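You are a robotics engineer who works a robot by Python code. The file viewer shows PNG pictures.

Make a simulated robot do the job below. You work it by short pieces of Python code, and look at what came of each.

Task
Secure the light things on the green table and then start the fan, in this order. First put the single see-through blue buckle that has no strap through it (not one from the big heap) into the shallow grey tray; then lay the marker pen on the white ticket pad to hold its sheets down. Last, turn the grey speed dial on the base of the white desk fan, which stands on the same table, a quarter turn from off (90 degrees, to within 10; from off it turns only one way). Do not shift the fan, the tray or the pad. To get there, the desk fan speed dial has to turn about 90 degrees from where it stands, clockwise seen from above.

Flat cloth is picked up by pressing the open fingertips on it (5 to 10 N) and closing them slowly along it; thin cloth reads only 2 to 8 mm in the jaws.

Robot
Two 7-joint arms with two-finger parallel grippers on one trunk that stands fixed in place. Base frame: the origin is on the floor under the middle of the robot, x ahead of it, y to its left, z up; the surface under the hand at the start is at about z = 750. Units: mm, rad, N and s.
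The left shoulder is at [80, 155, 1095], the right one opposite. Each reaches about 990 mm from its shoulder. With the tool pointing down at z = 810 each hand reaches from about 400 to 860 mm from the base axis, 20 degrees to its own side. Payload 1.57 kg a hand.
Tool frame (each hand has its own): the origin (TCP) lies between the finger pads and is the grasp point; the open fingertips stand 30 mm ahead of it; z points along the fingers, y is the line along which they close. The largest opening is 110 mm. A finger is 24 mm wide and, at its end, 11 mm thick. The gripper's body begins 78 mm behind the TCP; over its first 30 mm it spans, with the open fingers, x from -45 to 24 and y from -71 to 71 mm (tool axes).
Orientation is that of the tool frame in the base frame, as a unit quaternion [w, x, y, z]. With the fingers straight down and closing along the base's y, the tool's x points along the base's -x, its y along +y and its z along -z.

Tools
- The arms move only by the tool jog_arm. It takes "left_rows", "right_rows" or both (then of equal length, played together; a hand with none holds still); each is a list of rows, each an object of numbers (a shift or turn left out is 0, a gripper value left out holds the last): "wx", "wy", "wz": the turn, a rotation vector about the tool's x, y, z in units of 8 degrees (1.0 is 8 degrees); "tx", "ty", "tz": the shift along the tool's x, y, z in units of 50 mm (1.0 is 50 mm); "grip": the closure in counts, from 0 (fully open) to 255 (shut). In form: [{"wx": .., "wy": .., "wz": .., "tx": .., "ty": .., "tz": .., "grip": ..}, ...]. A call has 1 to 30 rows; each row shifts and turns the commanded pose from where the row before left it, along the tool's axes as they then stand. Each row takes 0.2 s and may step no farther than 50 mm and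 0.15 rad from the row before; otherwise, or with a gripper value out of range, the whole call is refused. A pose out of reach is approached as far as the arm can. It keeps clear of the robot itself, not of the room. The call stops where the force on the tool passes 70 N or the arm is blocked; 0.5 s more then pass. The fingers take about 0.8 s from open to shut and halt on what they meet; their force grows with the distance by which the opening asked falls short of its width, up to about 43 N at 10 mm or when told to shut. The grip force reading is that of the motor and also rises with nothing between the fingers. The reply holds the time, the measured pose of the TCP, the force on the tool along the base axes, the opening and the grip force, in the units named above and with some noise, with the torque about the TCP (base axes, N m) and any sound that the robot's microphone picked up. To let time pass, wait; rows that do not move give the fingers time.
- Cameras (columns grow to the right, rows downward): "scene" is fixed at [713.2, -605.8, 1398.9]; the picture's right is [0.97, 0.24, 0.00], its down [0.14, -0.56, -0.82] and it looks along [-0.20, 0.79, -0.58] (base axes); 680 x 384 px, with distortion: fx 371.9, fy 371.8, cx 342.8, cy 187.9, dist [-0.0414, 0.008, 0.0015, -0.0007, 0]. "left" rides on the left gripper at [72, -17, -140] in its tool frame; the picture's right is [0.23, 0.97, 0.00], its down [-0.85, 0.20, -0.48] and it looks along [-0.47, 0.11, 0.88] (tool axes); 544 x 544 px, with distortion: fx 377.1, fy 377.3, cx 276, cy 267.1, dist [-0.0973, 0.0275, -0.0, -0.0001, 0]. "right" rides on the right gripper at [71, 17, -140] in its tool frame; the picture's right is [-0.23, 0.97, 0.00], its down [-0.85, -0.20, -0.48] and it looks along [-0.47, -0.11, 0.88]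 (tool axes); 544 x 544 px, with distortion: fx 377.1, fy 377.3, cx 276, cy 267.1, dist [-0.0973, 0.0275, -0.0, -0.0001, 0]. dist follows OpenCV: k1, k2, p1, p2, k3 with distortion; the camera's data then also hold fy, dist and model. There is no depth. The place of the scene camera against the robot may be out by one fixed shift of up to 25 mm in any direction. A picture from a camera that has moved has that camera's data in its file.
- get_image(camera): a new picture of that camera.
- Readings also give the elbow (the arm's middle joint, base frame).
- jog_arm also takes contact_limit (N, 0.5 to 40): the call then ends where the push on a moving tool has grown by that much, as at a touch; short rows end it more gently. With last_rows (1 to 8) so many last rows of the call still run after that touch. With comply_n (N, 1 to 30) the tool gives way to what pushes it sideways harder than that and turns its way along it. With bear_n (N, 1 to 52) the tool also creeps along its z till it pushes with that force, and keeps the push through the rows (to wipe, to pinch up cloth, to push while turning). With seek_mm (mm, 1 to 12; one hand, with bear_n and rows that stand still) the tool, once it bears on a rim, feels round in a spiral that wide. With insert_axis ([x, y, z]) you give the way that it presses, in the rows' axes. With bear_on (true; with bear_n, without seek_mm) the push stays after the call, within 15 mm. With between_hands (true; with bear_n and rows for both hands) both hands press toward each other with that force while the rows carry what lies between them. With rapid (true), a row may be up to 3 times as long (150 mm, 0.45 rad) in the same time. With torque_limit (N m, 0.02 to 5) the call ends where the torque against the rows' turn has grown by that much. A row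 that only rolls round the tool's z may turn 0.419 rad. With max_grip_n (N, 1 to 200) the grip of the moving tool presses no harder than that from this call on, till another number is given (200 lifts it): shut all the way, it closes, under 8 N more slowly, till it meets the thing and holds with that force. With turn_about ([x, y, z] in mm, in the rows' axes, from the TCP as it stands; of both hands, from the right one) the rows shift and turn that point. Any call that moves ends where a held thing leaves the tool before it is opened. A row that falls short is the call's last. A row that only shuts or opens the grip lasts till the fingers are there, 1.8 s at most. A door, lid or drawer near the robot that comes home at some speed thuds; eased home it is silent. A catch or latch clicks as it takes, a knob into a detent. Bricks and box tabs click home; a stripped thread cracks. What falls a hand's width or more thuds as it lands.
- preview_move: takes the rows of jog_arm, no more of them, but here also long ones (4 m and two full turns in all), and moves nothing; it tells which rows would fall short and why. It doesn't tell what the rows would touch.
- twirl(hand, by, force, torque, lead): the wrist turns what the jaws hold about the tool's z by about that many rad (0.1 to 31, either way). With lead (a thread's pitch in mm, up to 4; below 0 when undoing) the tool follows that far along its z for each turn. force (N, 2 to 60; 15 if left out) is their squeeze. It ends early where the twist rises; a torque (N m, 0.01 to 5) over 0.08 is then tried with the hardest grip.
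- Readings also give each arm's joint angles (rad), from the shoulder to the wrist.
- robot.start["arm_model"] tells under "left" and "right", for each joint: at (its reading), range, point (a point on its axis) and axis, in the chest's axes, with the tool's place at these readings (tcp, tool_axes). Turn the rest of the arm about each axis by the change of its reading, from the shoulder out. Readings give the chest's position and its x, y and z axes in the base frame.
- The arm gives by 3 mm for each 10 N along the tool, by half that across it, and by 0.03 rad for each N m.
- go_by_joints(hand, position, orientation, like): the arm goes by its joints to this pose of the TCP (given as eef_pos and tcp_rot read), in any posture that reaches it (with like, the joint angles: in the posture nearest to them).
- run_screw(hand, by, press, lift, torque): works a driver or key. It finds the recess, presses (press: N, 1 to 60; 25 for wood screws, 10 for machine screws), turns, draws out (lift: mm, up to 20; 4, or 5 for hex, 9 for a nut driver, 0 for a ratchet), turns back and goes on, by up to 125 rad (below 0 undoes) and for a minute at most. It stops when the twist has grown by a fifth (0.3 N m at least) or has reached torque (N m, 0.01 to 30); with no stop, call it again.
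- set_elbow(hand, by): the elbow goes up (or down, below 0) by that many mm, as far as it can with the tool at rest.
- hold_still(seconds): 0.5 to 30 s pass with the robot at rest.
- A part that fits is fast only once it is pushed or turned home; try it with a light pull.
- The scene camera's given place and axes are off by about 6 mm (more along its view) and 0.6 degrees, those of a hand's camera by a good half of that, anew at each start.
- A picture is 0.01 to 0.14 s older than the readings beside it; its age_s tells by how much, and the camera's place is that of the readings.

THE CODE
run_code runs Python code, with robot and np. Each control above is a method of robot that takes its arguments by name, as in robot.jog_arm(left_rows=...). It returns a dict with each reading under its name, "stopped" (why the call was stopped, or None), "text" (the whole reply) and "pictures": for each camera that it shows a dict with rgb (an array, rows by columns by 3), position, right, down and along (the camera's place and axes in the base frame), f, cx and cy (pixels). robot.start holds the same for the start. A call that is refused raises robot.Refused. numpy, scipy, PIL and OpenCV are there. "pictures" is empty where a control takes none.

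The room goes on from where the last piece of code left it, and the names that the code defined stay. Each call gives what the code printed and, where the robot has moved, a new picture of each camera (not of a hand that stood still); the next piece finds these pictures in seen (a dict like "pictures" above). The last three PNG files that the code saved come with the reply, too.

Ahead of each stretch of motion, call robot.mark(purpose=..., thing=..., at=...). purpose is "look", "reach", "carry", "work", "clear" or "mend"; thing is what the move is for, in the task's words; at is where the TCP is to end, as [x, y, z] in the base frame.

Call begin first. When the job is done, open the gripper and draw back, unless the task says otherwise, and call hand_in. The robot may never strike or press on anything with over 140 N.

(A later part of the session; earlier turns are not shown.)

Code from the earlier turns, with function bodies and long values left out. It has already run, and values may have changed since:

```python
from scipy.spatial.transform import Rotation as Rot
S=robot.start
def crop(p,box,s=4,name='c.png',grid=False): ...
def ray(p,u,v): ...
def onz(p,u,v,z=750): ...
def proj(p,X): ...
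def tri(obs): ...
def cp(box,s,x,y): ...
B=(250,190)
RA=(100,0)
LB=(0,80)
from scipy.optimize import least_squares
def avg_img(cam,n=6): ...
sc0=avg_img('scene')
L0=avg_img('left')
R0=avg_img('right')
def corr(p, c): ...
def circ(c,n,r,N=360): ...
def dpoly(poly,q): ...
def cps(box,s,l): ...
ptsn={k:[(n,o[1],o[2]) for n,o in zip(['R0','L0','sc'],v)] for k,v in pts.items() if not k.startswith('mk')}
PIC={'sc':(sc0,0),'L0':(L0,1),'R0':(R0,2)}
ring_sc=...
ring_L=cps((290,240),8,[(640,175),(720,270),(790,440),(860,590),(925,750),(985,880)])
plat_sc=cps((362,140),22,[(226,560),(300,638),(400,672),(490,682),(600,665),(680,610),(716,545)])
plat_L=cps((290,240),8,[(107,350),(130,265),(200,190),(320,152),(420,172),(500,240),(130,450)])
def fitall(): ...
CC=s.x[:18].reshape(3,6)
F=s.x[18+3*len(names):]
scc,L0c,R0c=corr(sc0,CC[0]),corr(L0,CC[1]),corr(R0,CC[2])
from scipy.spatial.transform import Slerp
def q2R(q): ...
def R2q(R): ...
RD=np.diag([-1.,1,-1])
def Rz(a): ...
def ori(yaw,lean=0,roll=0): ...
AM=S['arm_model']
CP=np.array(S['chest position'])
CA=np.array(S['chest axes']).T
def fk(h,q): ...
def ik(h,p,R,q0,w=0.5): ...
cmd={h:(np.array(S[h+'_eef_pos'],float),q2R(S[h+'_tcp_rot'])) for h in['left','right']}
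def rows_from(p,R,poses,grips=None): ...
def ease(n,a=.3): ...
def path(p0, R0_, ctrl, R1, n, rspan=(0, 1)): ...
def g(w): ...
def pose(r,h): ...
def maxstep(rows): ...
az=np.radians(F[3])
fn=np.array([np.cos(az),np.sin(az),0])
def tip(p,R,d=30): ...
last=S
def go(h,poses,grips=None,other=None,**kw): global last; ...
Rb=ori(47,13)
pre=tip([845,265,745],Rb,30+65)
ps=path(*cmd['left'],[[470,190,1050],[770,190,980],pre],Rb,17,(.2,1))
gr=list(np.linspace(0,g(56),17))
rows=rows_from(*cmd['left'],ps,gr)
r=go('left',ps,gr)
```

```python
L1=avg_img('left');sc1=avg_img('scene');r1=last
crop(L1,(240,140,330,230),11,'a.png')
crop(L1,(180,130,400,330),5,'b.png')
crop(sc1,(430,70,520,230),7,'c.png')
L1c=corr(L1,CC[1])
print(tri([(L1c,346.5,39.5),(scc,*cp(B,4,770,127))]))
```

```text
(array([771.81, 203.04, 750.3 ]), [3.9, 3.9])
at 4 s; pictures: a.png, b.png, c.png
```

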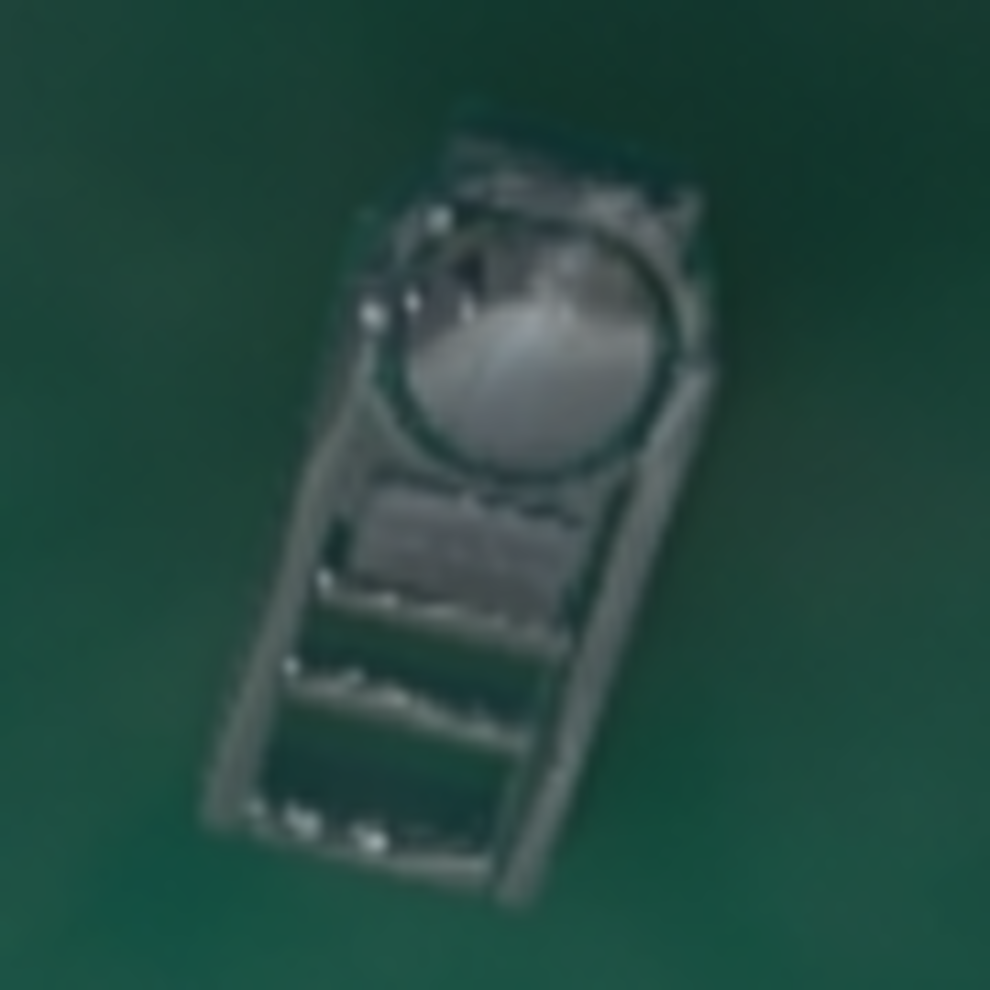

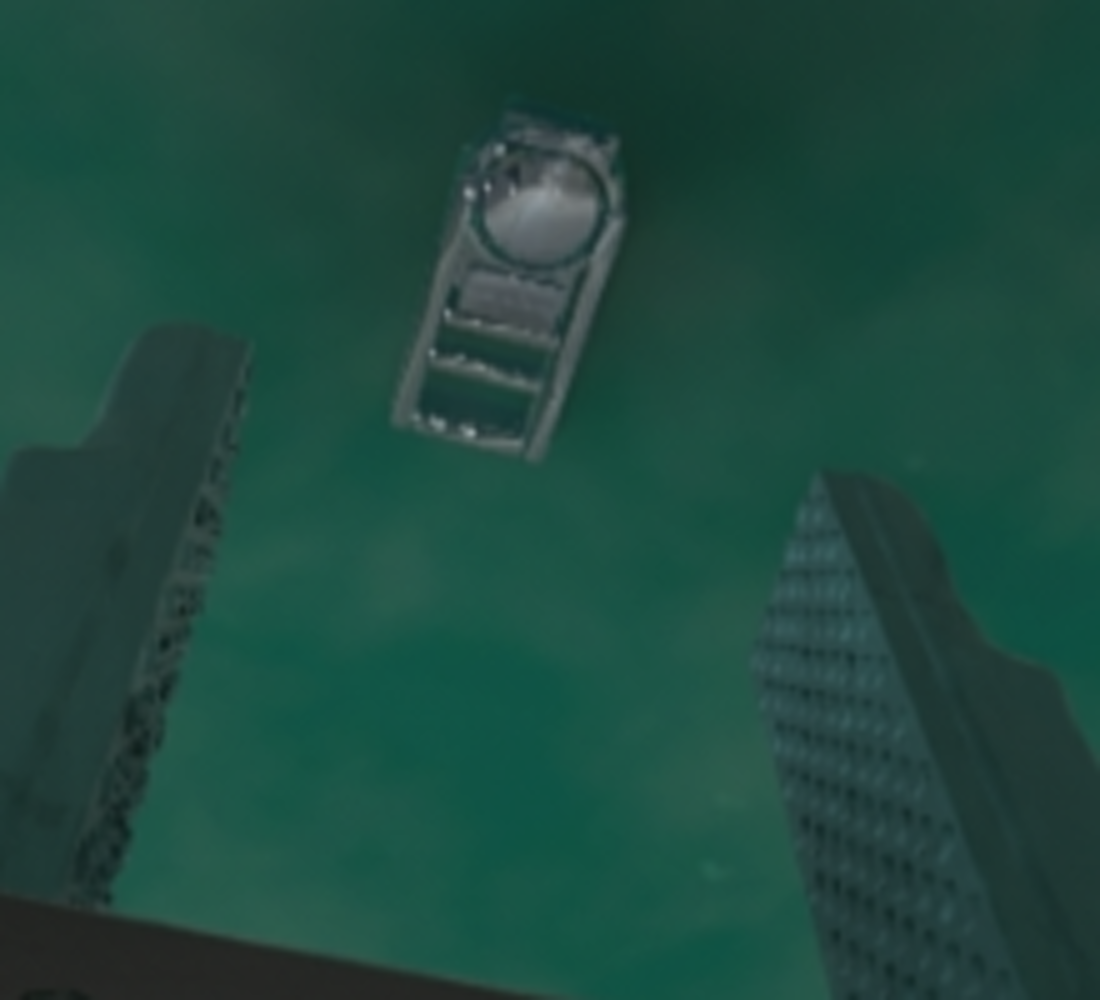

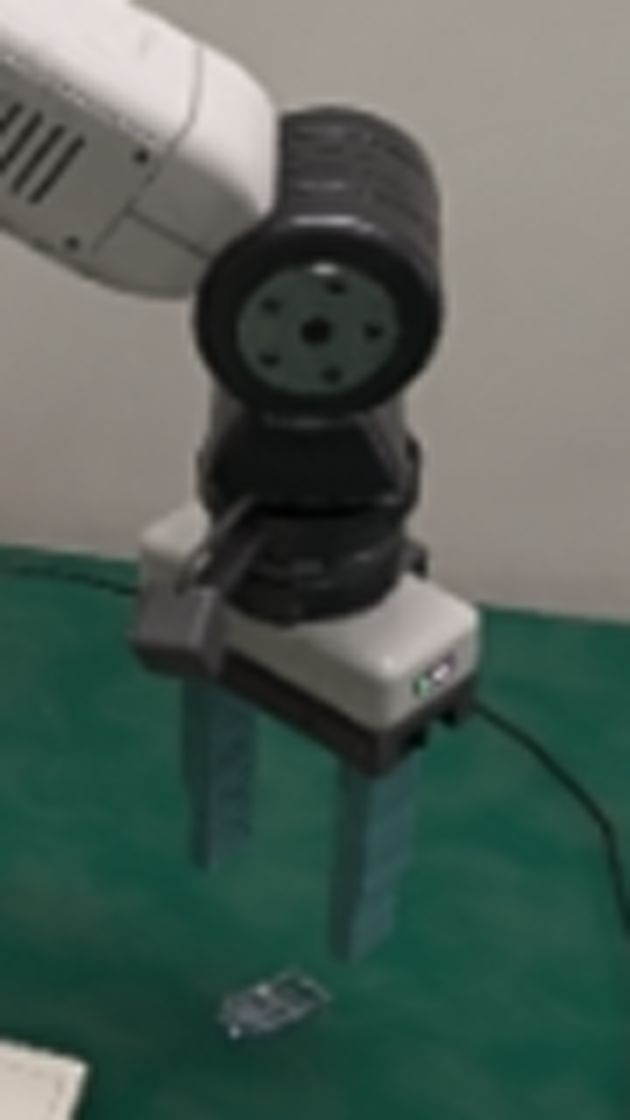

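```python
PIC['L1']=(L1,1)
ptsn['pad2']=[('sc',*cp(B,4,770,127)),('L1',346.5,39.5)]
ptsn['bk1']=[('sc',*cp((430,70),7,298,969)),('L1',*cp((240,140),11,212,822))]
ptsn['bk2']=[('sc',*cp((430,70),7,328,994)),('L1',*cp((240,140),11,518,902))]
s,names=fitall()
CC=s.x[:18].reshape(3,6);print(CC,s.cost)
for k,X in zip(names,s.x[18:18+3*len(names)].reshape(-1,3)):print(k,X)
F=s.x[18+3*len(names):];print(F)
scc,L0c,R0c,L1c=corr(sc0,CC[0]),corr(L0,CC[1]),corr(R0,CC[2]),corr(L1,CC[1])
p,R=pose(r1,'left')
for cam in [L1,L1c]:
    print('tips pred',(proj(cam,[p+R@np.array(v) for v in [(12,-28,30),(12,28,30),(-12,28,30)]])-[180,130]+.5)*5)
    for z in [748,754]:
        Q=np.array([onz(cam,*cp((240,140),11,*q),z) for q in [(203,815),(312,465),(572,770),(716,375),(530,905),(580,185),(535,345)]])
        print(z,Q[:,:2].ravel(),np.degrees(np.arctan2(*(Q[0]-Q[1])[1::-1])),np.degrees(np.arctan2(*(Q[4]-Q[3])[1::-1])))
print((proj(scc,[p+R@np.array(v) for v in [(12,-39,30),(12,28,30),(0,0,-243)]])-[430,70]+.5)*7)
```

```text
[[ 0.39 -4.86 24.5   0.08 -0.58 -0.04]
 [-1.33  0.05 -1.83 -0.07 -0.29 -0.02]
 [-0.02 -0.62  0.98  0.08 -0.1  -0.03]] 40.90766056357483
screwA [444.44 -19.16 754.8 ]
screwB [517.33 -19.27 754.74]
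strap1 [624.01  10.28 751.47]
tc1 [401.32 618.33 746.77]
tc2 [ 400.3  -297.23  746.07]
padc [679.15 111.65 752.81]
s3 [ 517.59 -175.87  754.81]
s4 [ 444.38 -175.49  754.93]
strap2 [668.4   18.74 751.52]
strap3 [719.16   7.62 751.28]
pad2 [769.77 201.09 755.87]
bk1 [849.86 254.46 778.64]
bk2 [857.71 296.3  728.14]
[ 568.64  431.14 1009.64  -63.2    -0.25  133.64  577.25  400.37  783.4    34.8   746.83]
tips pred [[205.66 363.45]
 [778.94 490.23]
 [708.76 701.79]]
748 [861.14 271.   843.17 253.85 839.97 278.75 820.48 259.78 846.89 286.07 821.69 246.21 828.44 253.37] 43.65747115190761 44.86498250101672
754 [858.59 267.9  841.13 251.24 838.03 275.43 819.09 257.   844.75 282.54 820.27 243.82 826.82 250.77] 43.6574711519076 44.86498250101677
tips pred [[232.24 364.  ]
 [799.38 489.52]
 [729.12 699.12]]
748 [863.62 269.79 845.42 252.53 842.26 277.62 822.54 258.53 849.27 284.99 823.73 244.86 830.56 252.06] 43.49639956943106 44.714874585498116
754 [861.03 266.7  843.36 249.93 840.29 274.31 821.12 255.76 847.1  281.48 822.28 242.48 828.91 249.48] 43.496399569431084 44.71487458549822
[[352.25 959.41]
 [213.95 867.76]
 [321.25 254.4 ]]
at 4 s; pictures: none, as the robot has not moved
```

```python
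ptsn['bk1']=[('sc',*cp((430,70),7,328,994)),('L1',*cp((240,140),11,212,822))]
ptsn['bk2']=[('sc',*cp((430,70),7,298,969)),('L1',*cp((240,140),11,518,902))]
p,R=pose(r1,'left');pr,Rr_=pose(S,'right');pl,Rl_=pose(S,'left')
known=[('L1',p+R@[12,-28.1,30],cp((180,130),5,252,341),(1,4)),('L1',p+R@[12,28.1,30],cp((180,130),5,819,469),(1,4)),
 ('sc',p+R@[12,-39,30],cp((430,70),7,350,963),(1,1)),('sc',p+R@[12,28,30],cp((430,70),7,208,872),(1,1))]
def fitall():
    names=list(ptsn)
    X0=[tri([(PIC[n][0],u,v) for n,u,v in ptsn[k]])[0] for k in names]
    x0=np.r_[np.zeros(18),np.ravel(X0),[570,450,1020,-62,0,135],[584,408,780,33],742]
    def res(x):
        c=x[:18].reshape(3,6);cam={n:corr(p,c[i]) for n,(p,i) in PIC.items()}
        X=x[18:18+3*len(names)].reshape(-1,3);f=x[18+3*len(names):]
        r=[c[0,:3]/12,c[0,3:]/.4,c[1,:3]/2.2,c[1,3:]/.25,c[2,:3]/2.2,c[2,3:]/.25]
        for k,Xk in zip(names,X):
            for n,u,v in ptsn[k]: r.append((proj(cam[n],Xk)[0]-[u,v])/(1.2 if k[:2]=='tc' else .6))
        for n,Xk,uv,sg in known: r.append((proj(cam[n],Xk)[0]-uv)/sg)
        az,el=np.radians(f[3:5]);nrm=[np.cos(az)*np.cos(el),np.sin(az)*np.cos(el),np.sin(el)]
        rg=circ(f[:3],nrm,f[5]);r+= [dpoly(proj(cam['sc'],rg),ring_sc)/.7,dpoly(proj(cam['L0'],rg),ring_L)/3]
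        pl=circ(f[6:9],[0,0,1],f[9]);r+=[dpoly(proj(cam['sc'],pl),plat_sc)/.6,dpoly(proj(cam['L0'],pl),plat_L)/.6]
        zt=f[10];Z=dict(zip(names,X[:,2]))
        r.append([(Z['tc1']-zt),(Z['tc2']-zt),(Z['s3']-Z['screwA'])*2,(Z['s4']-Z['screwA'])*2,(Z['screwB']-Z['screwA'])*2,(Z['screwA']-zt-6)/2,(Z['strap1']-zt-4)/1.5,Z['strap2']-Z['strap1'],Z['strap3']-Z['strap1'],(zt-750)/8])
        return np.concatenate(r)
    s=least_squares(res,x0);return s,names
s,names=fitall()
CC=s.x[:18].reshape(3,6);print(CC,s.cost)
for k,X in zip(names,s.x[18:18+3*len(names)].reshape(-1,3)):print(k,X)
F=s.x[18+3*len(names):];print(F)
scc,L0c,R0c,L1c=corr(sc0,CC[0]),corr(L0,CC[1]),corr(R0,CC[2]),corr(L1,CC[1])
cam=L1c
print('tips pred',(proj(cam,[p+R@np.array(v) for v in [(12,-28,30),(12,28,30),(-12,28,30)]])-[180,130]+.5)*5)
for z in [748,754]:
    Q=np.array([onz(cam,*cp((240,140),11,*q),z) for q in [(203,815),(312,465),(572,770),(716,375),(530,905),(580,185),(535,345),(470,540)]])
    print(z,Q[:,:2].ravel())
```

```text
[[-3.87 -4.1  24.12  0.11 -0.27 -0.25]
 [-3.37  1.67 -2.12 -0.06 -0.24  0.03]
 [-0.33  0.35  1.05 -0.   -0.14 -0.06]] 16.92797912890912
screwA [445.82 -20.22 755.57]
screwB [518.65 -20.31 755.52]
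strap1 [625.17   9.28 752.53]
tc1 [403.13 617.59 747.66]
tc2 [ 401.74 -298.15  746.97]
padc [680.24 110.57 753.97]
s3 [ 518.85 -176.88  755.59]
s4 [ 445.74 -176.49  755.69]
strap2 [669.53  17.75 752.61]
strap3 [720.25   6.67 752.41]
pad2 [771.73 201.2  756.74]
bk1 [861.74 266.13 757.71]
bk2 [849.54 280.77 755.7 ]
[ 569.46  428.45 1011.24  -63.36   -0.14  133.32  578.8   399.09  784.7    34.82  747.74]
tips pred [[252.15 347.82]
 [817.64 473.32]
 [746.66 683.45]]
748 [866.17 270.49 847.86 253.12 844.69 278.38 824.85 259.18 851.75 285.8  826.04 245.42 832.91 252.66 842.3  261.74]
754 [863.59 267.4  845.8  250.52 842.72 275.07 823.43 256.4  849.58 282.28 824.59 243.03 831.27 250.07 840.4  258.89]
at 4 s; pictures: none, as the robot has not moved
```

```python
Rb=ori(44,11)
t1=tip([841,260,758],Rb)
ps=path(*cmd['left'],[t1],Rb,6)
r=go('left',ps,list(np.linspace(g(54),g(44),6)))
ps=[(t1+np.array([0,0,-1.5*i]),Rb) for i in range(1,11)]
r=go('left',ps,contact_limit=3)
p,R=pose(r,'left');print('low corner',p+R@[12,0,30])
```

```text
stopped: None | pos [835.  255.6 787.1] err [-1.88 -0.42 -0.35] [-0.04 -0.15 -0.11] F [1.1, 0.6, -0.5] T [0.01, -0.02, -0.02] w 44.2 0.1 elbow [467.4, 196.4, 1144.9] q [0.063, 1.333, -0.14, 0.67, -0.173, 0.972, 0.754]
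   left joints allow a turn about the tool's z of: [4.014, -2.443]
stopped: stopped in row 7 (left hand): the force on the tool changed by as much as was asked; the commanded pose now lies on the row's line, as far along as the tool got | pos [834.6 255.7 782.3] err [-2.28 -0.32  9.85] [ 0.02 -0.01 -0.1 ] F [-0.3, 0.6, 0.9] T [0.0, -0.02, 0.03] w 44.2 0.0 elbow [471.7, 195.0, 1141.9] q [0.065, 1.342, -0.141, 0.668, -0.173, 0.967, 0.754]
   left joints allow a turn about the tool's z of: [4.014, -2.443]
   stopped in row 7 (left hand): the force on the tool changed by as much as was asked; the commanded pose now lies on the row's line, as far along as the tool got
low corner [830.24 251.51 750.56]
at 8 s; pictures: scene, left
```

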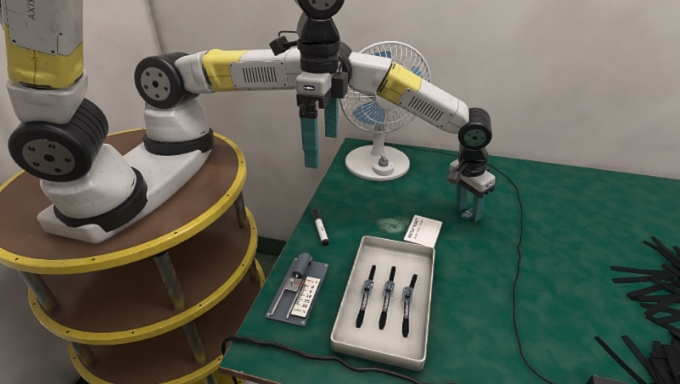

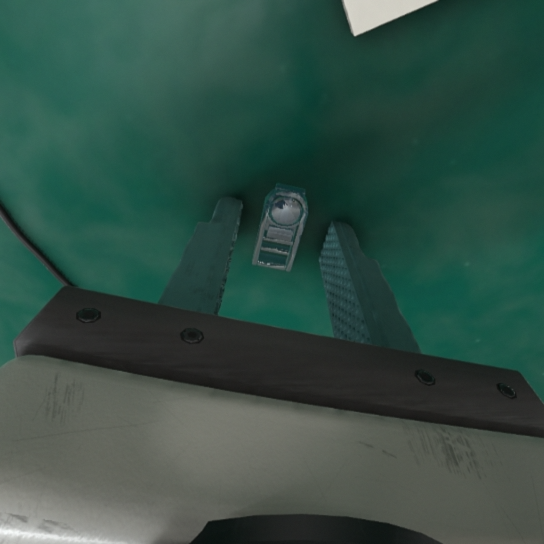

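```python
L2=avg_img('left',3);r2=last
p,R=cmd['left']
r=go('left',[(p+[0,0,.5],R),(p+[0,0,.5],R)],[None,255],max_grip_n=15)
```

```text
stopped: None | pos [836.  256.  782.5] err [ 1.4  0.3 -0.3] [-0.14  0.08 -0.15] F [0.1, -0.2, 0.4] T [0.01, -0.03, 0.01] w 20.6 12.3 elbow [467.6, 192.2, 1139.4] q [0.068, 1.347, -0.138, 0.653, -0.169, 0.981, 0.75]
   left joints allow a turn about the tool's z of: [4.014, -2.443]
at 11 s; pictures: scene, left
```

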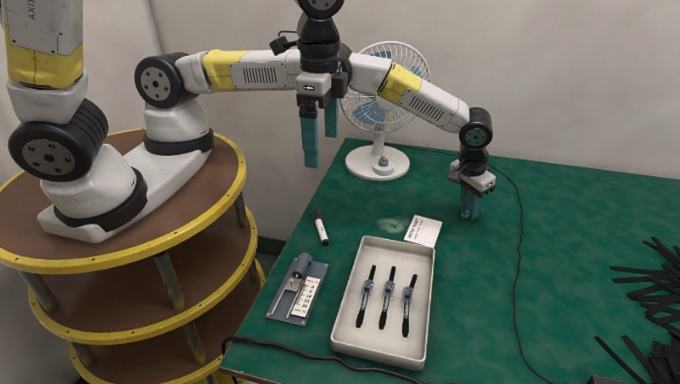

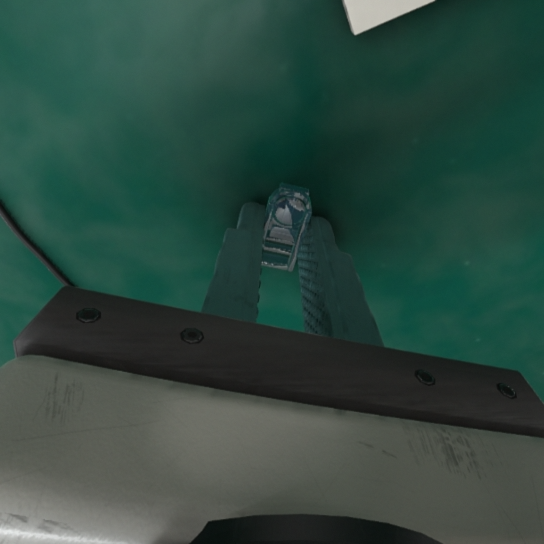

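```python
print('tray corner',tri([(scc,*cp(B,4,455,186)),(R0c,*cp(RA,3,750,576)),(L0c,*cp(LB,4,290,625))]))
print('tray corner',tri([(scc,*cp(B,4,739,233)),(R0c,*cp(RA,3,799,914))]))
print('rim',onz(R0c,*cp(RA,3,782,760),781),onz(R0c,*cp(RA,3,796,850),781))
Rt=ori(-61,11);Rm=ori(-61,11)
q=np.array(last['left_joint angles'])
pc=pr+np.array([[x,y,z] for x in np.linspace(-24,45,4) for y in [71] for z in np.linspace(78,135,4)]+[[0,68,z] for z in np.linspace(-30,78,6)])
def segd(a,b,X):
    t=np.clip((X-a)@(b-a)/((b-a)@(b-a)),0,1);return np.linalg.norm(X-(a+t[:,None]*(b-a)),axis=1).min()
ps=path(*cmd['left'],[tip([700,33,820],Rt)],Rt,8)+[(tip([700,33,755],Rt),Rt)]+path(tip([700,33,820],Rt),Rt,[tip([465,110,820],Rm)],Rm,5)+[(tip([465,110,755],Rm),Rm)]
for p_,R_ in ps:
    q,e=ik('left',p_,R_,q);J=fk('left',q)[2];print(p_,J[3],J[5],round(segd(J[3],J[5],pc)))
```

```text
tray corner (array([588.15,  67.74, 782.14]), [0.8, 1.2, 0.4])
tray corner (array([754.39,  69.5 , 780.39]), [0.9, 0.9])
rim [672.56  70.77 781.  ] [718.41  71.46 781.  ]
[827.6 244.6 786.2] [ 468.34  192.58 1157.36] [ 791.31  215.57 1024.72] 124
[809.48 215.9  794.99] [ 459.2   192.43 1199.26] [ 767.33  196.38 1033.51] 123
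[787.7  181.38 805.55] [ 447.86  196.61 1232.73] [ 741.75  174.74 1044.08] 119
[765.91 146.85 816.12] [ 437.71  202.99 1255.42] [ 720.02  153.65 1054.66] 111
[744.13 112.33 826.69] [ 429.57  209.6  1270.48] [ 702.13  131.98 1065.23] 100
[722.34  77.81 837.26] [ 423.92  214.76 1279.69] [ 687.75  108.65 1075.81] 85
[704.23  49.1  846.05] [ 421.26  216.97 1283.83] [ 678.04   87.32 1084.6 ] 70
[697.22  38.01 849.45] [ 420.73  217.18 1284.71] [ 674.72   78.5  1088.  ] 64
[697.22  38.01 784.45] [ 440.44  211.27 1246.43] [ 674.72   78.5  1023.  ] 75
[667.85  47.63 849.45] [ 407.3   226.19 1304.12] [ 645.34   88.12 1087.99] 61
[609.1   66.88 849.45] [ 379.84  239.16 1337.64] [ 586.59  107.38 1087.99] 63
[550.35  86.13 849.45] [ 352.16  246.63 1365.79] [ 527.84  126.63 1087.99] 62
[491.6  105.38 849.45] [ 325.02  249.36 1389.61] [ 469.09  145.88 1087.99] 90
[462.22 115.01 849.45] [ 311.97  249.06 1400.03] [ 439.72  155.5  1087.99] 115
[462.22 115.01 784.45] [ 366.45  213.44 1360.21] [ 439.72  155.5  1022.99] 117
at 11 s; pictures: none, as the robot has not moved
```

```python
p0,R0_=cmd['left']
above=tip([697,35,795],Rt)
n=18
ps=path(p0,R0_,[p0+[-5,-3,95],above+[0,0,60],above],Rt,n,(.05,1))
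pso=path(*cmd['right'],[cmd['right'][0]+[0,-110,0]],cmd['right'][1],9);pso+= [pso[-1]]*(n-9)
rows=rows_from(*cmd['left'],ps);print(maxstep(rows))
while maxstep(rows)[1]>8.4:
    n+=1;ps=path(p0,R0_,[p0+[-5,-3,95],above+[0,0,60],above],Rt,n,(.05,1));pso.append(pso[-1]);rows=rows_from(*cmd['left'],ps)
pv=robot.preview_move(left_rows=rows,right_rows=rows_from(*cmd['right'],pso))['text'];print(n,pv)
assert 'every row' in pv
robot.mark(purpose='carry',thing='see-through blue buckle into the shallow grey tray',at=list(map(float,tip([697,35,756],Rt))))
r=go('left',ps,other=(pso,None))
```

```text
(np.float64(21.779267922728717), np.float64(7.83222866019628))
18 every row is in reach
stopped: None | pos [695.6  40.4 823.5] err [ 1.38  0.39 -0.95] [ 0.03 -0.07  0.15] F [0.5, -0.7, 0.2] T [-0.01, 0.0, 0.03] w 20.6 12.6 elbow [423.2, 208.7, 1279.2] q [0.112, 0.977, 0.36, 1.497, -0.494, 0.656, -0.602]
   left joints allow a turn about the tool's z of: [2.793, -4.538]
   right joints allow a turn about the tool's z of: [3.84, -3.491]
at 15 s; pictures: scene, right, left
```

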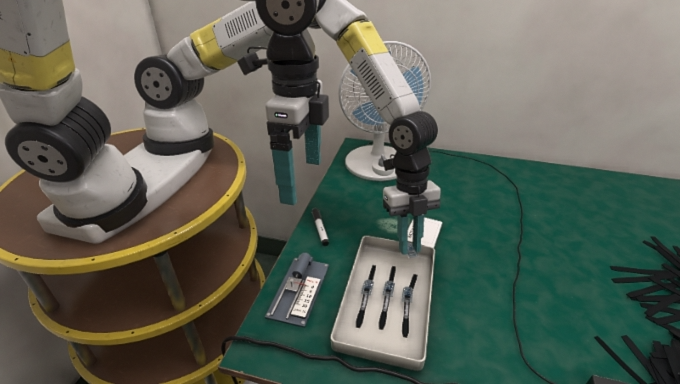

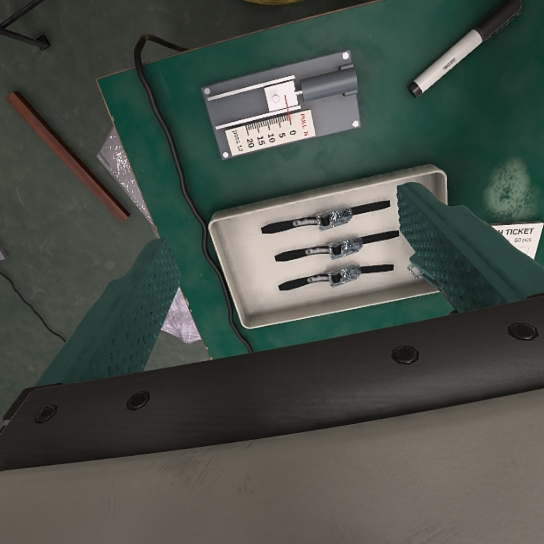

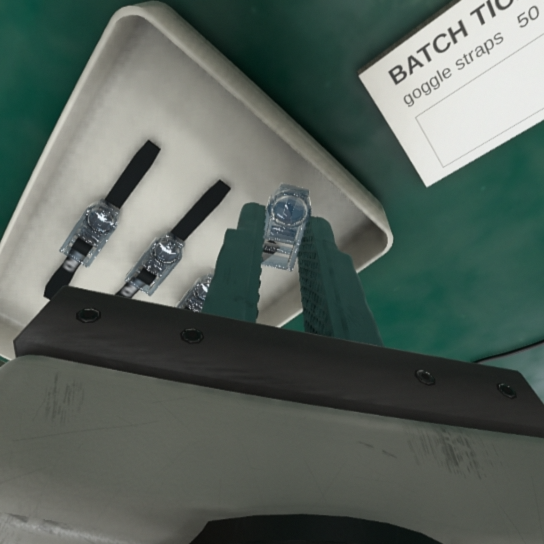

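```python
L3=avg_img('left',3);r3=last;L3c=corr(L3,CC[1])
print('strap',onz(L3c,155,143,753),onz(L3c,225,184,753))
print('rim',onz(L3c,250,115,781),onz(L3c,350,205,781),onz(L3c,388,243,781))
print('pad',onz(L3c,358,75,756),onz(L3c,427,187,756),tri([(L3c,358,75),(R0c,*cp(RA,3,860,730))]),tri([(L3c,427,187),(R0c,*cp(RA,3,850,871))]))
p,R=pose(r3,'left')
for u in [(281,184),(309,190),(262,262),(293,271)]: print('bk',onz(L3c,*u,p[2]-782.5+757))
for v in [(12,-28,30),(12,28,30),(-12,28,30),(-12,-28,30),(12,34,0)]: print(p+R@v)
```

```text
strap [626.51   7.5  753.  ] [670.28  13.9  753.  ]
rim [652.39  62.9  781.  ] [718.5   62.69 781.  ] [751.34  61.36 781.  ]
pad [680.91 104.87 756.  ] [753.89  92.89 756.  ] (array([677.37, 106.98, 762.85]), [2.5, 2.5]) (array([740.75,  95.24, 774.65]), [1.2, 1.2])
bk [679.76  54.07 798.  ]
bk [690.83  60.46 798.  ]
bk [702.43  14.59 798.  ]
bk [718.09  21.31 798.  ]
[668.23  32.07 791.72]
[717.14  59.34 791.8 ]
[728.61  38.76 796.38]
[679.7   11.49 796.31]
[719.56  67.25 821.25]
at 15 s; pictures: none, as the robot has not moved
```

```python
t1=tip([698.5,25.5,760],Rt)
p0,R0_=cmd['left']
r=go('left',path(p0,R0_,[t1+[0,0,24],t1],Rt,5))
r=go('left',[(t1+np.array([0,0,-1.5*i]),Rt) for i in range(1,7)],contact_limit=2.5)
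```

```text
stopped: None | pos [699.2  30.1 790. ] err [ 3.48 -0.41  0.55] [ 0.03 -0.07  0.15] F [0.0, 1.2, 0.7] T [0.01, 0.01, -0.02] w 20.6 12.1 elbow [435.5, 197.6, 1255.9] q [0.087, 1.044, 0.333, 1.473, -0.51, 0.609, -0.585]
   left joints allow a turn about the tool's z of: [2.793, -4.538]
stopped: stopped in row 4 (left hand): the force on the tool changed by as much as was asked; the commanded pose now lies on the row's line, as far along as the tool got | pos [696.   29.9 785.9] err [ 0.28 -0.61  5.45] [ 0.03 -0.07  0.15] F [0.0, -0.5, 0.1] T [0.02, 0.02, -0.02] w 20.6 12.1 elbow [438.4, 200.5, 1256.9] q [0.087, 1.049, 0.33, 1.473, -0.511, 0.604, -0.585]
   left joints allow a turn about the tool's z of: [2.793, -4.538]
   stopped in row 4 (left hand): the force on the tool changed by as much as was asked; the commanded pose now lies on the row's line, as far along as the tool got
at 18 s; pictures: scene, left
```

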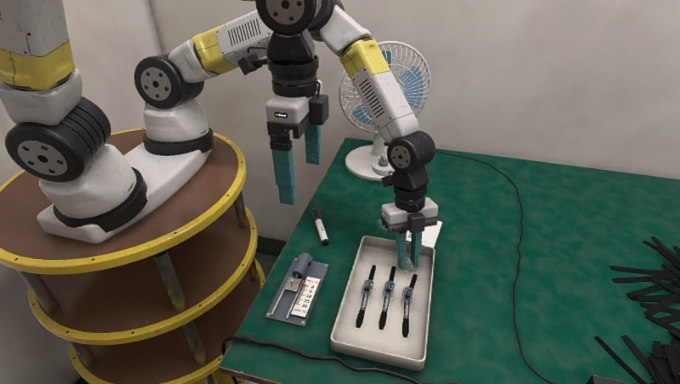

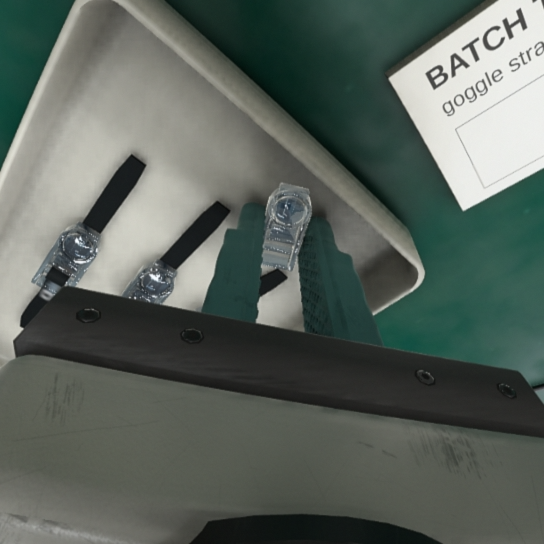

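```python
L4=avg_img('left',3);r4=last
b1=onz(R0c,*cp(RA,3,645,338),759);c1=onz(R0c,*cp(RA,3,940,66),759)
b2=onz(L0c,*cp(LB,4,245,312),759);c2=onz(L0c,*cp(LB,4,656,172),759)
print(b1,c1,b2,c2)
mb=(b1+b2)/2;mc=(c1+c2)/2;mm=(mb+mc)/2;myaw=np.degrees(np.arctan2(*(mb-mc)[1::-1]));print(mm,myaw,np.linalg.norm(mb-mc))
assert abs(myaw+61)<5 and np.linalg.norm(mm[:2]-[465,107])<12
p0,R0_=cmd['left']
Rm=ori(myaw,6)
above=tip([mm[0],mm[1],800],Rm)
ps=path(p0,R0_,[p0+[0,0,75],p0+[-10,5,90],above+[10,-3,50],above],Rm,13,(.2,1))
print([np.round(x[0]) for x in ps])
robot.mark(purpose='clear',thing='see-through blue buckle',at=list(map(float,p0)))
r=go('left',[(p0,R0_)],[g(31)])
robot.mark(purpose='reach',thing='marker pen',at=list(map(float,tip([mm[0],mm[1],753],Rm))))
r=go('left',ps,[g(31)]*5+list(np.linspace(g(35),g(46),4))+[None]*4)
```

```text
[496.18  46.18 759.  ] [428.39 163.94 759.  ] [498.23  43.97 759.  ] [432.62 163.54 759.  ]
[463.85 104.41 759.  ] -60.65904708417389 136.11939564385725
[array([696.,  30., 792.]), array([695.,  30., 809.]), array([688.,  33., 833.]), array([667.,  40., 852.]), array([640.,  49., 862.]), array([612.,  58., 866.]), array([584.,  68., 867.]), array([555.,  77., 866.]), array([527.,  86., 862.]), array([499.,  95., 856.]), array([477., 103., 847.]), array([464., 106., 835.]), array([462., 107., 830.])]
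stopped: None | pos [697.7  30.2 785.7] err [ 1.7  0.3 -0.2] [0. 0. 0.] F [-0.2, 0.2, -1.3] T [0.01, 0.0, 0.0] w 30.7 0.0 elbow [438.4, 200.5, 1256.9] q [0.089, 1.049, 0.332, 1.473, -0.511, 0.606, -0.586]
   left joints allow a turn about the tool's z of: [2.793, -4.538]
stopped: None | pos [463.7 107.7 829.6] err [ 1.38  0.56 -0.24] [-0.38 -0.28  0.13] F [-0.2, -0.7, 0.3] T [0.0, 0.0, 0.0] w 46.3 0.1 elbow [334.0, 210.9, 1393.5] q [0.044, 0.593, 0.11, 2.32, -0.634, 0.215, -0.394]
   left joints allow a turn about the tool's z of: [3.142, -5.236]
at 22 s; pictures: scene, left
```

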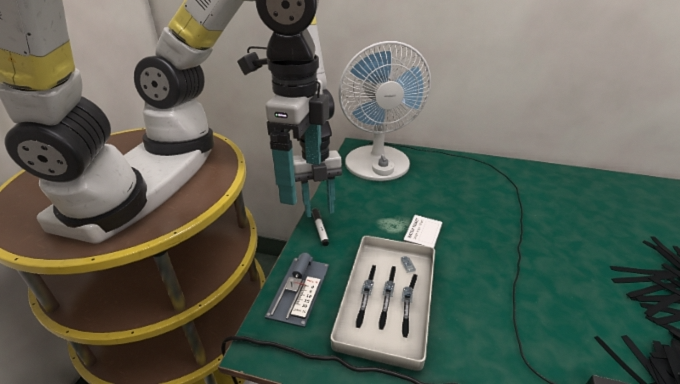

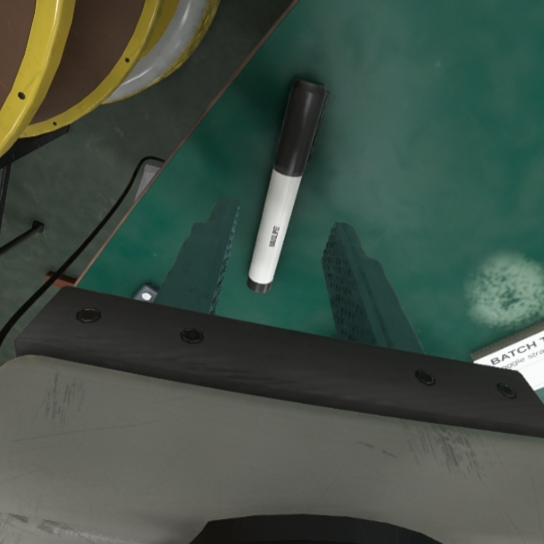

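```python
L5=avg_img('left',4);r5=last;L5c=corr(L5,CC[1]);L4c=corr(L4,CC[1]);sc2=avg_img('scene')
p,R=pose(r5,'left')
for u in [(258,291),(310,83),(272,169),(301,177),(248,277),(272,283)]:
    X=onz(L5c,*u,759);print(u,X,R.T@(X-p))
print('pad',tri([(L3c,358,75),(L4c,387,77),(L5c,472,361)]))
print('pad',tri([(L1c,346.5,39.5),(corr(L2,CC[1]),354,36),(scc,*cp(B,4,770,127))]))
for q in [(665,99),(770,127),(738,230),(615,198)]: print('pad',onz(scc,*cp(B,4,*q),757))
print(onz(L4c,387,77,757),onz(L4c,464,210,757),onz(L1c,346.5,39.5,757))
crop(L5,(220,60,380,310),4,'a.png')
crop(L4,(370,0,544,230),4,'b.png')
```

```text
(258, 291) [499.98  39.69 759.  ] [-68.61  -1.94  78.83]
(310, 83) [432.03 158.06 759.  ] [67.   -2.87 63.45]
(272, 169) [448.41 111.46 759.  ] [ 18.68 -11.54  68.92]
(301, 177) [463.65 119.2  759.  ] [17.94  5.54 69.02]
(248, 277) [487.19  44.16 759.  ] [-58.49 -10.89  77.68]
(272, 283) [502.35  51.59 759.  ] [-59.47   5.97  77.81]
pad (array([681.26, 103.6 , 753.49]), [1.2, 0.0, 1.2])
pad (array([771.49, 200.87, 757.06]), [0.4, 0.3, 0.0])
pad [701.75 212.91 757.  ]
pad [771.47 200.91 757.  ]
pad [756.31  98.19 757.  ]
pad [680.81 107.88 757.  ]
[680.19 103.61 757.  ] [753.02  92.15 757.  ] [771.74 201.15 757.  ]
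at 22 s; pictures: a.png, b.png
```

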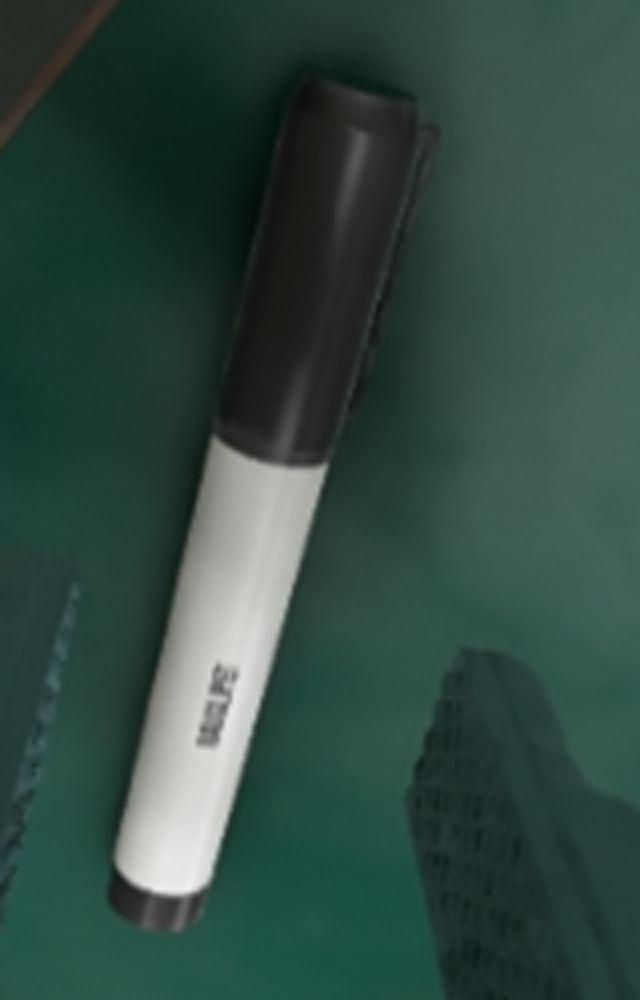

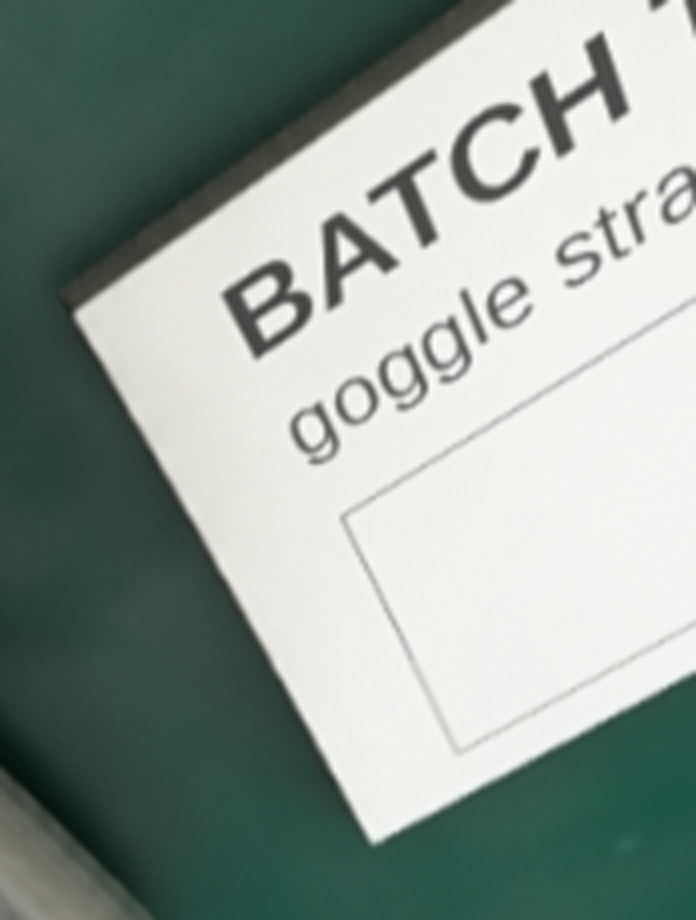

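```python
t1=tip([464.5,100,753.5],Rm)
ps=path(*cmd['left'],[t1+[0,0,20],t1],Rm,6)
r=go('left',ps+[ps[-1]],[None]*6+[255],max_grip_n=15)
```

```text
stopped: None | pos [466.3 104.  783.4] err [3.34 1.27 0.06] [-0.35 -0.05 -0.39] F [0.4, -0.2, 1.8] T [-0.04, -0.02, -0.04] w 16.0 12.6 elbow [366.2, 182.2, 1360.8] q [-0.054, 0.724, -0.012, 2.293, -0.672, 0.093, -0.353]
   left joints allow a turn about the tool's z of: [3.316, -5.236]
at 26 s; pictures: scene, left
```

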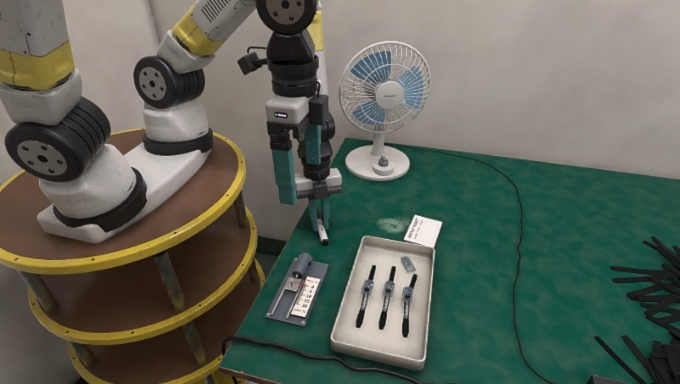

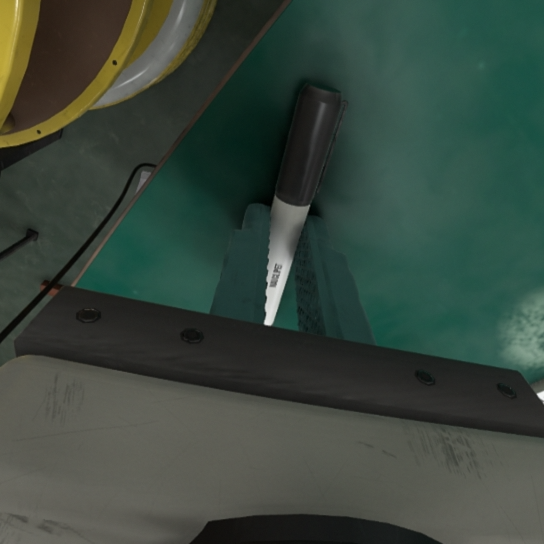

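```python
Rp=ori(-70,6)
t1=tip([725.5,153,767],Rp)
p0,R0_=cmd['left']
ps=path(p0,R0_,[p0+[0,0,85],t1+[0,0,75],t1],Rp,14,(.1,.9))
print(robot.preview_move(left_rows=rows_from(p0,R0_,ps))['text'])
robot.mark(purpose='carry',thing='marker pen onto the white ticket pad',at=list(map(float,t1-[0,0,7])))
r=go('left',ps)
```

```text
every row is in reach
stopped: None | pos [725.5 156.5 797.4] err [1.07 0.55 0.56] [-0.3  -0.23 -0.08] F [-1.1, -0.4, -0.2] T [0.03, -0.03, 0.01] w 16.0 12.1 elbow [433.9, 260.6, 1233.9] q [0.267, 1.075, 0.377, 1.306, -0.536, 0.817, -0.941]
   left joints allow a turn about the tool's z of: [2.269, -4.887]
at 29 s; pictures: scene, left
```

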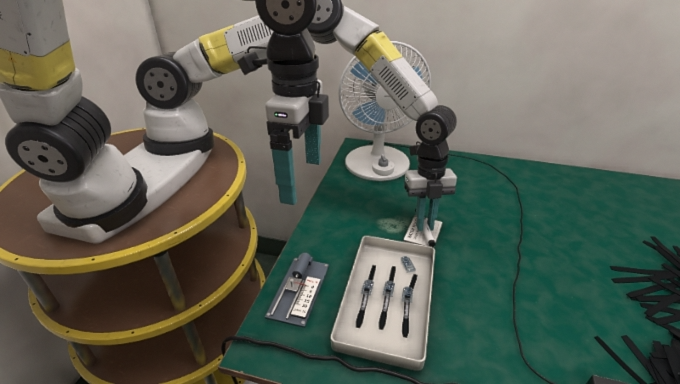

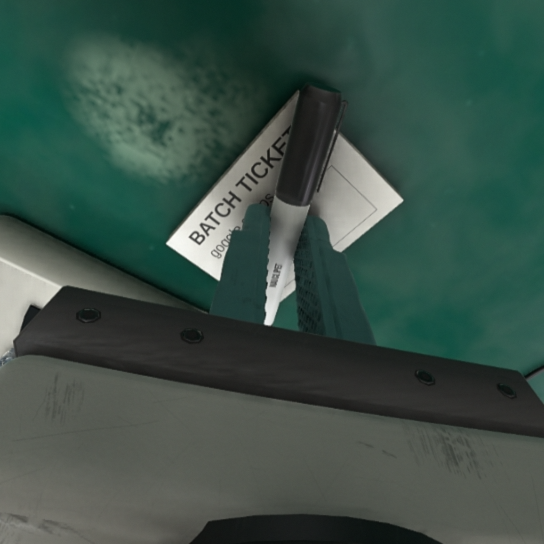

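```python
L6=avg_img('left',3);r6=last;L6c=corr(L6,CC[1])
a_,b_=onz(L6c,166,243,756),onz(L6c,403,200,756);print(a_,b_,(a_+b_)/2)
r=go('left',[(t1+np.array([0,0,-1.5*i]),Rp) for i in range(1,10)],contact_limit=2.5)
```

```text
[679.79 103.32 756.  ] [769.3  194.04 756.  ] [724.55 148.68 756.  ]
stopped: stopped in row 5 (left hand): the force on the tool changed by as much as was asked; the commanded pose now lies on the row's line, as far along as the tool got | pos [726.  156.2 793. ] err [1.57 0.25 9.66] [-0.21 -0.3  -0.08] F [-0.9, 0.4, 0.3] T [0.03, 0.01, -0.01] w 16.0 12.5 elbow [433.3, 260.8, 1232.4] q [0.265, 1.082, 0.374, 1.302, -0.536, 0.813, -0.939]
   left joints allow a turn about the tool's z of: [2.269, -4.887]
   stopped in row 5 (left hand): the force on the tool changed by as much as was asked; the commanded pose now lies on the row's line, as far along as the tool got
at 31 s; pictures: scene, left
```

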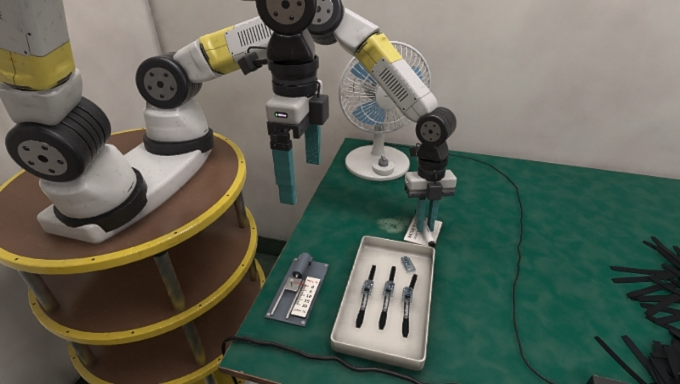

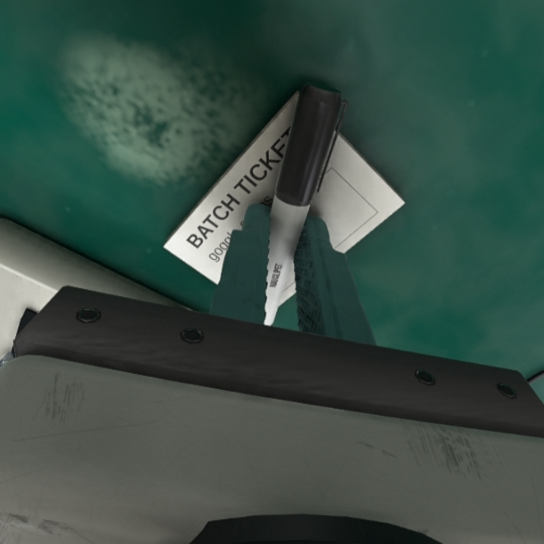

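```python
robot.mark(purpose='clear',thing='marker pen',at=list(map(float,cmd['left'][0])))
r=go('left',[cmd['left']],[g(34)])
sc3=avg_img('scene')
crop(sc2,(325,30,445,190),7,'a.png')
crop(sc3,(385,95,475,255),7,'b.png')
crop(sc2,(225,0,355,210),5,'c.png')
```

```text
stopped: None | pos [726.1 156.1 793.1] err [ 0.1 -0.1  0.1] [-0.09  0.06 -0.1 ] F [-0.2, 0.7, 0.2] T [0.01, -0.01, -0.02] w 34.1 0.1 elbow [434.6, 257.5, 1232.1] q [0.265, 1.082, 0.374, 1.3, -0.536, 0.815, -0.941]
   left joints allow a turn about the tool's z of: [2.269, -4.887]
at 31 s; pictures: scene, left, a.png, b.png, c.png
```

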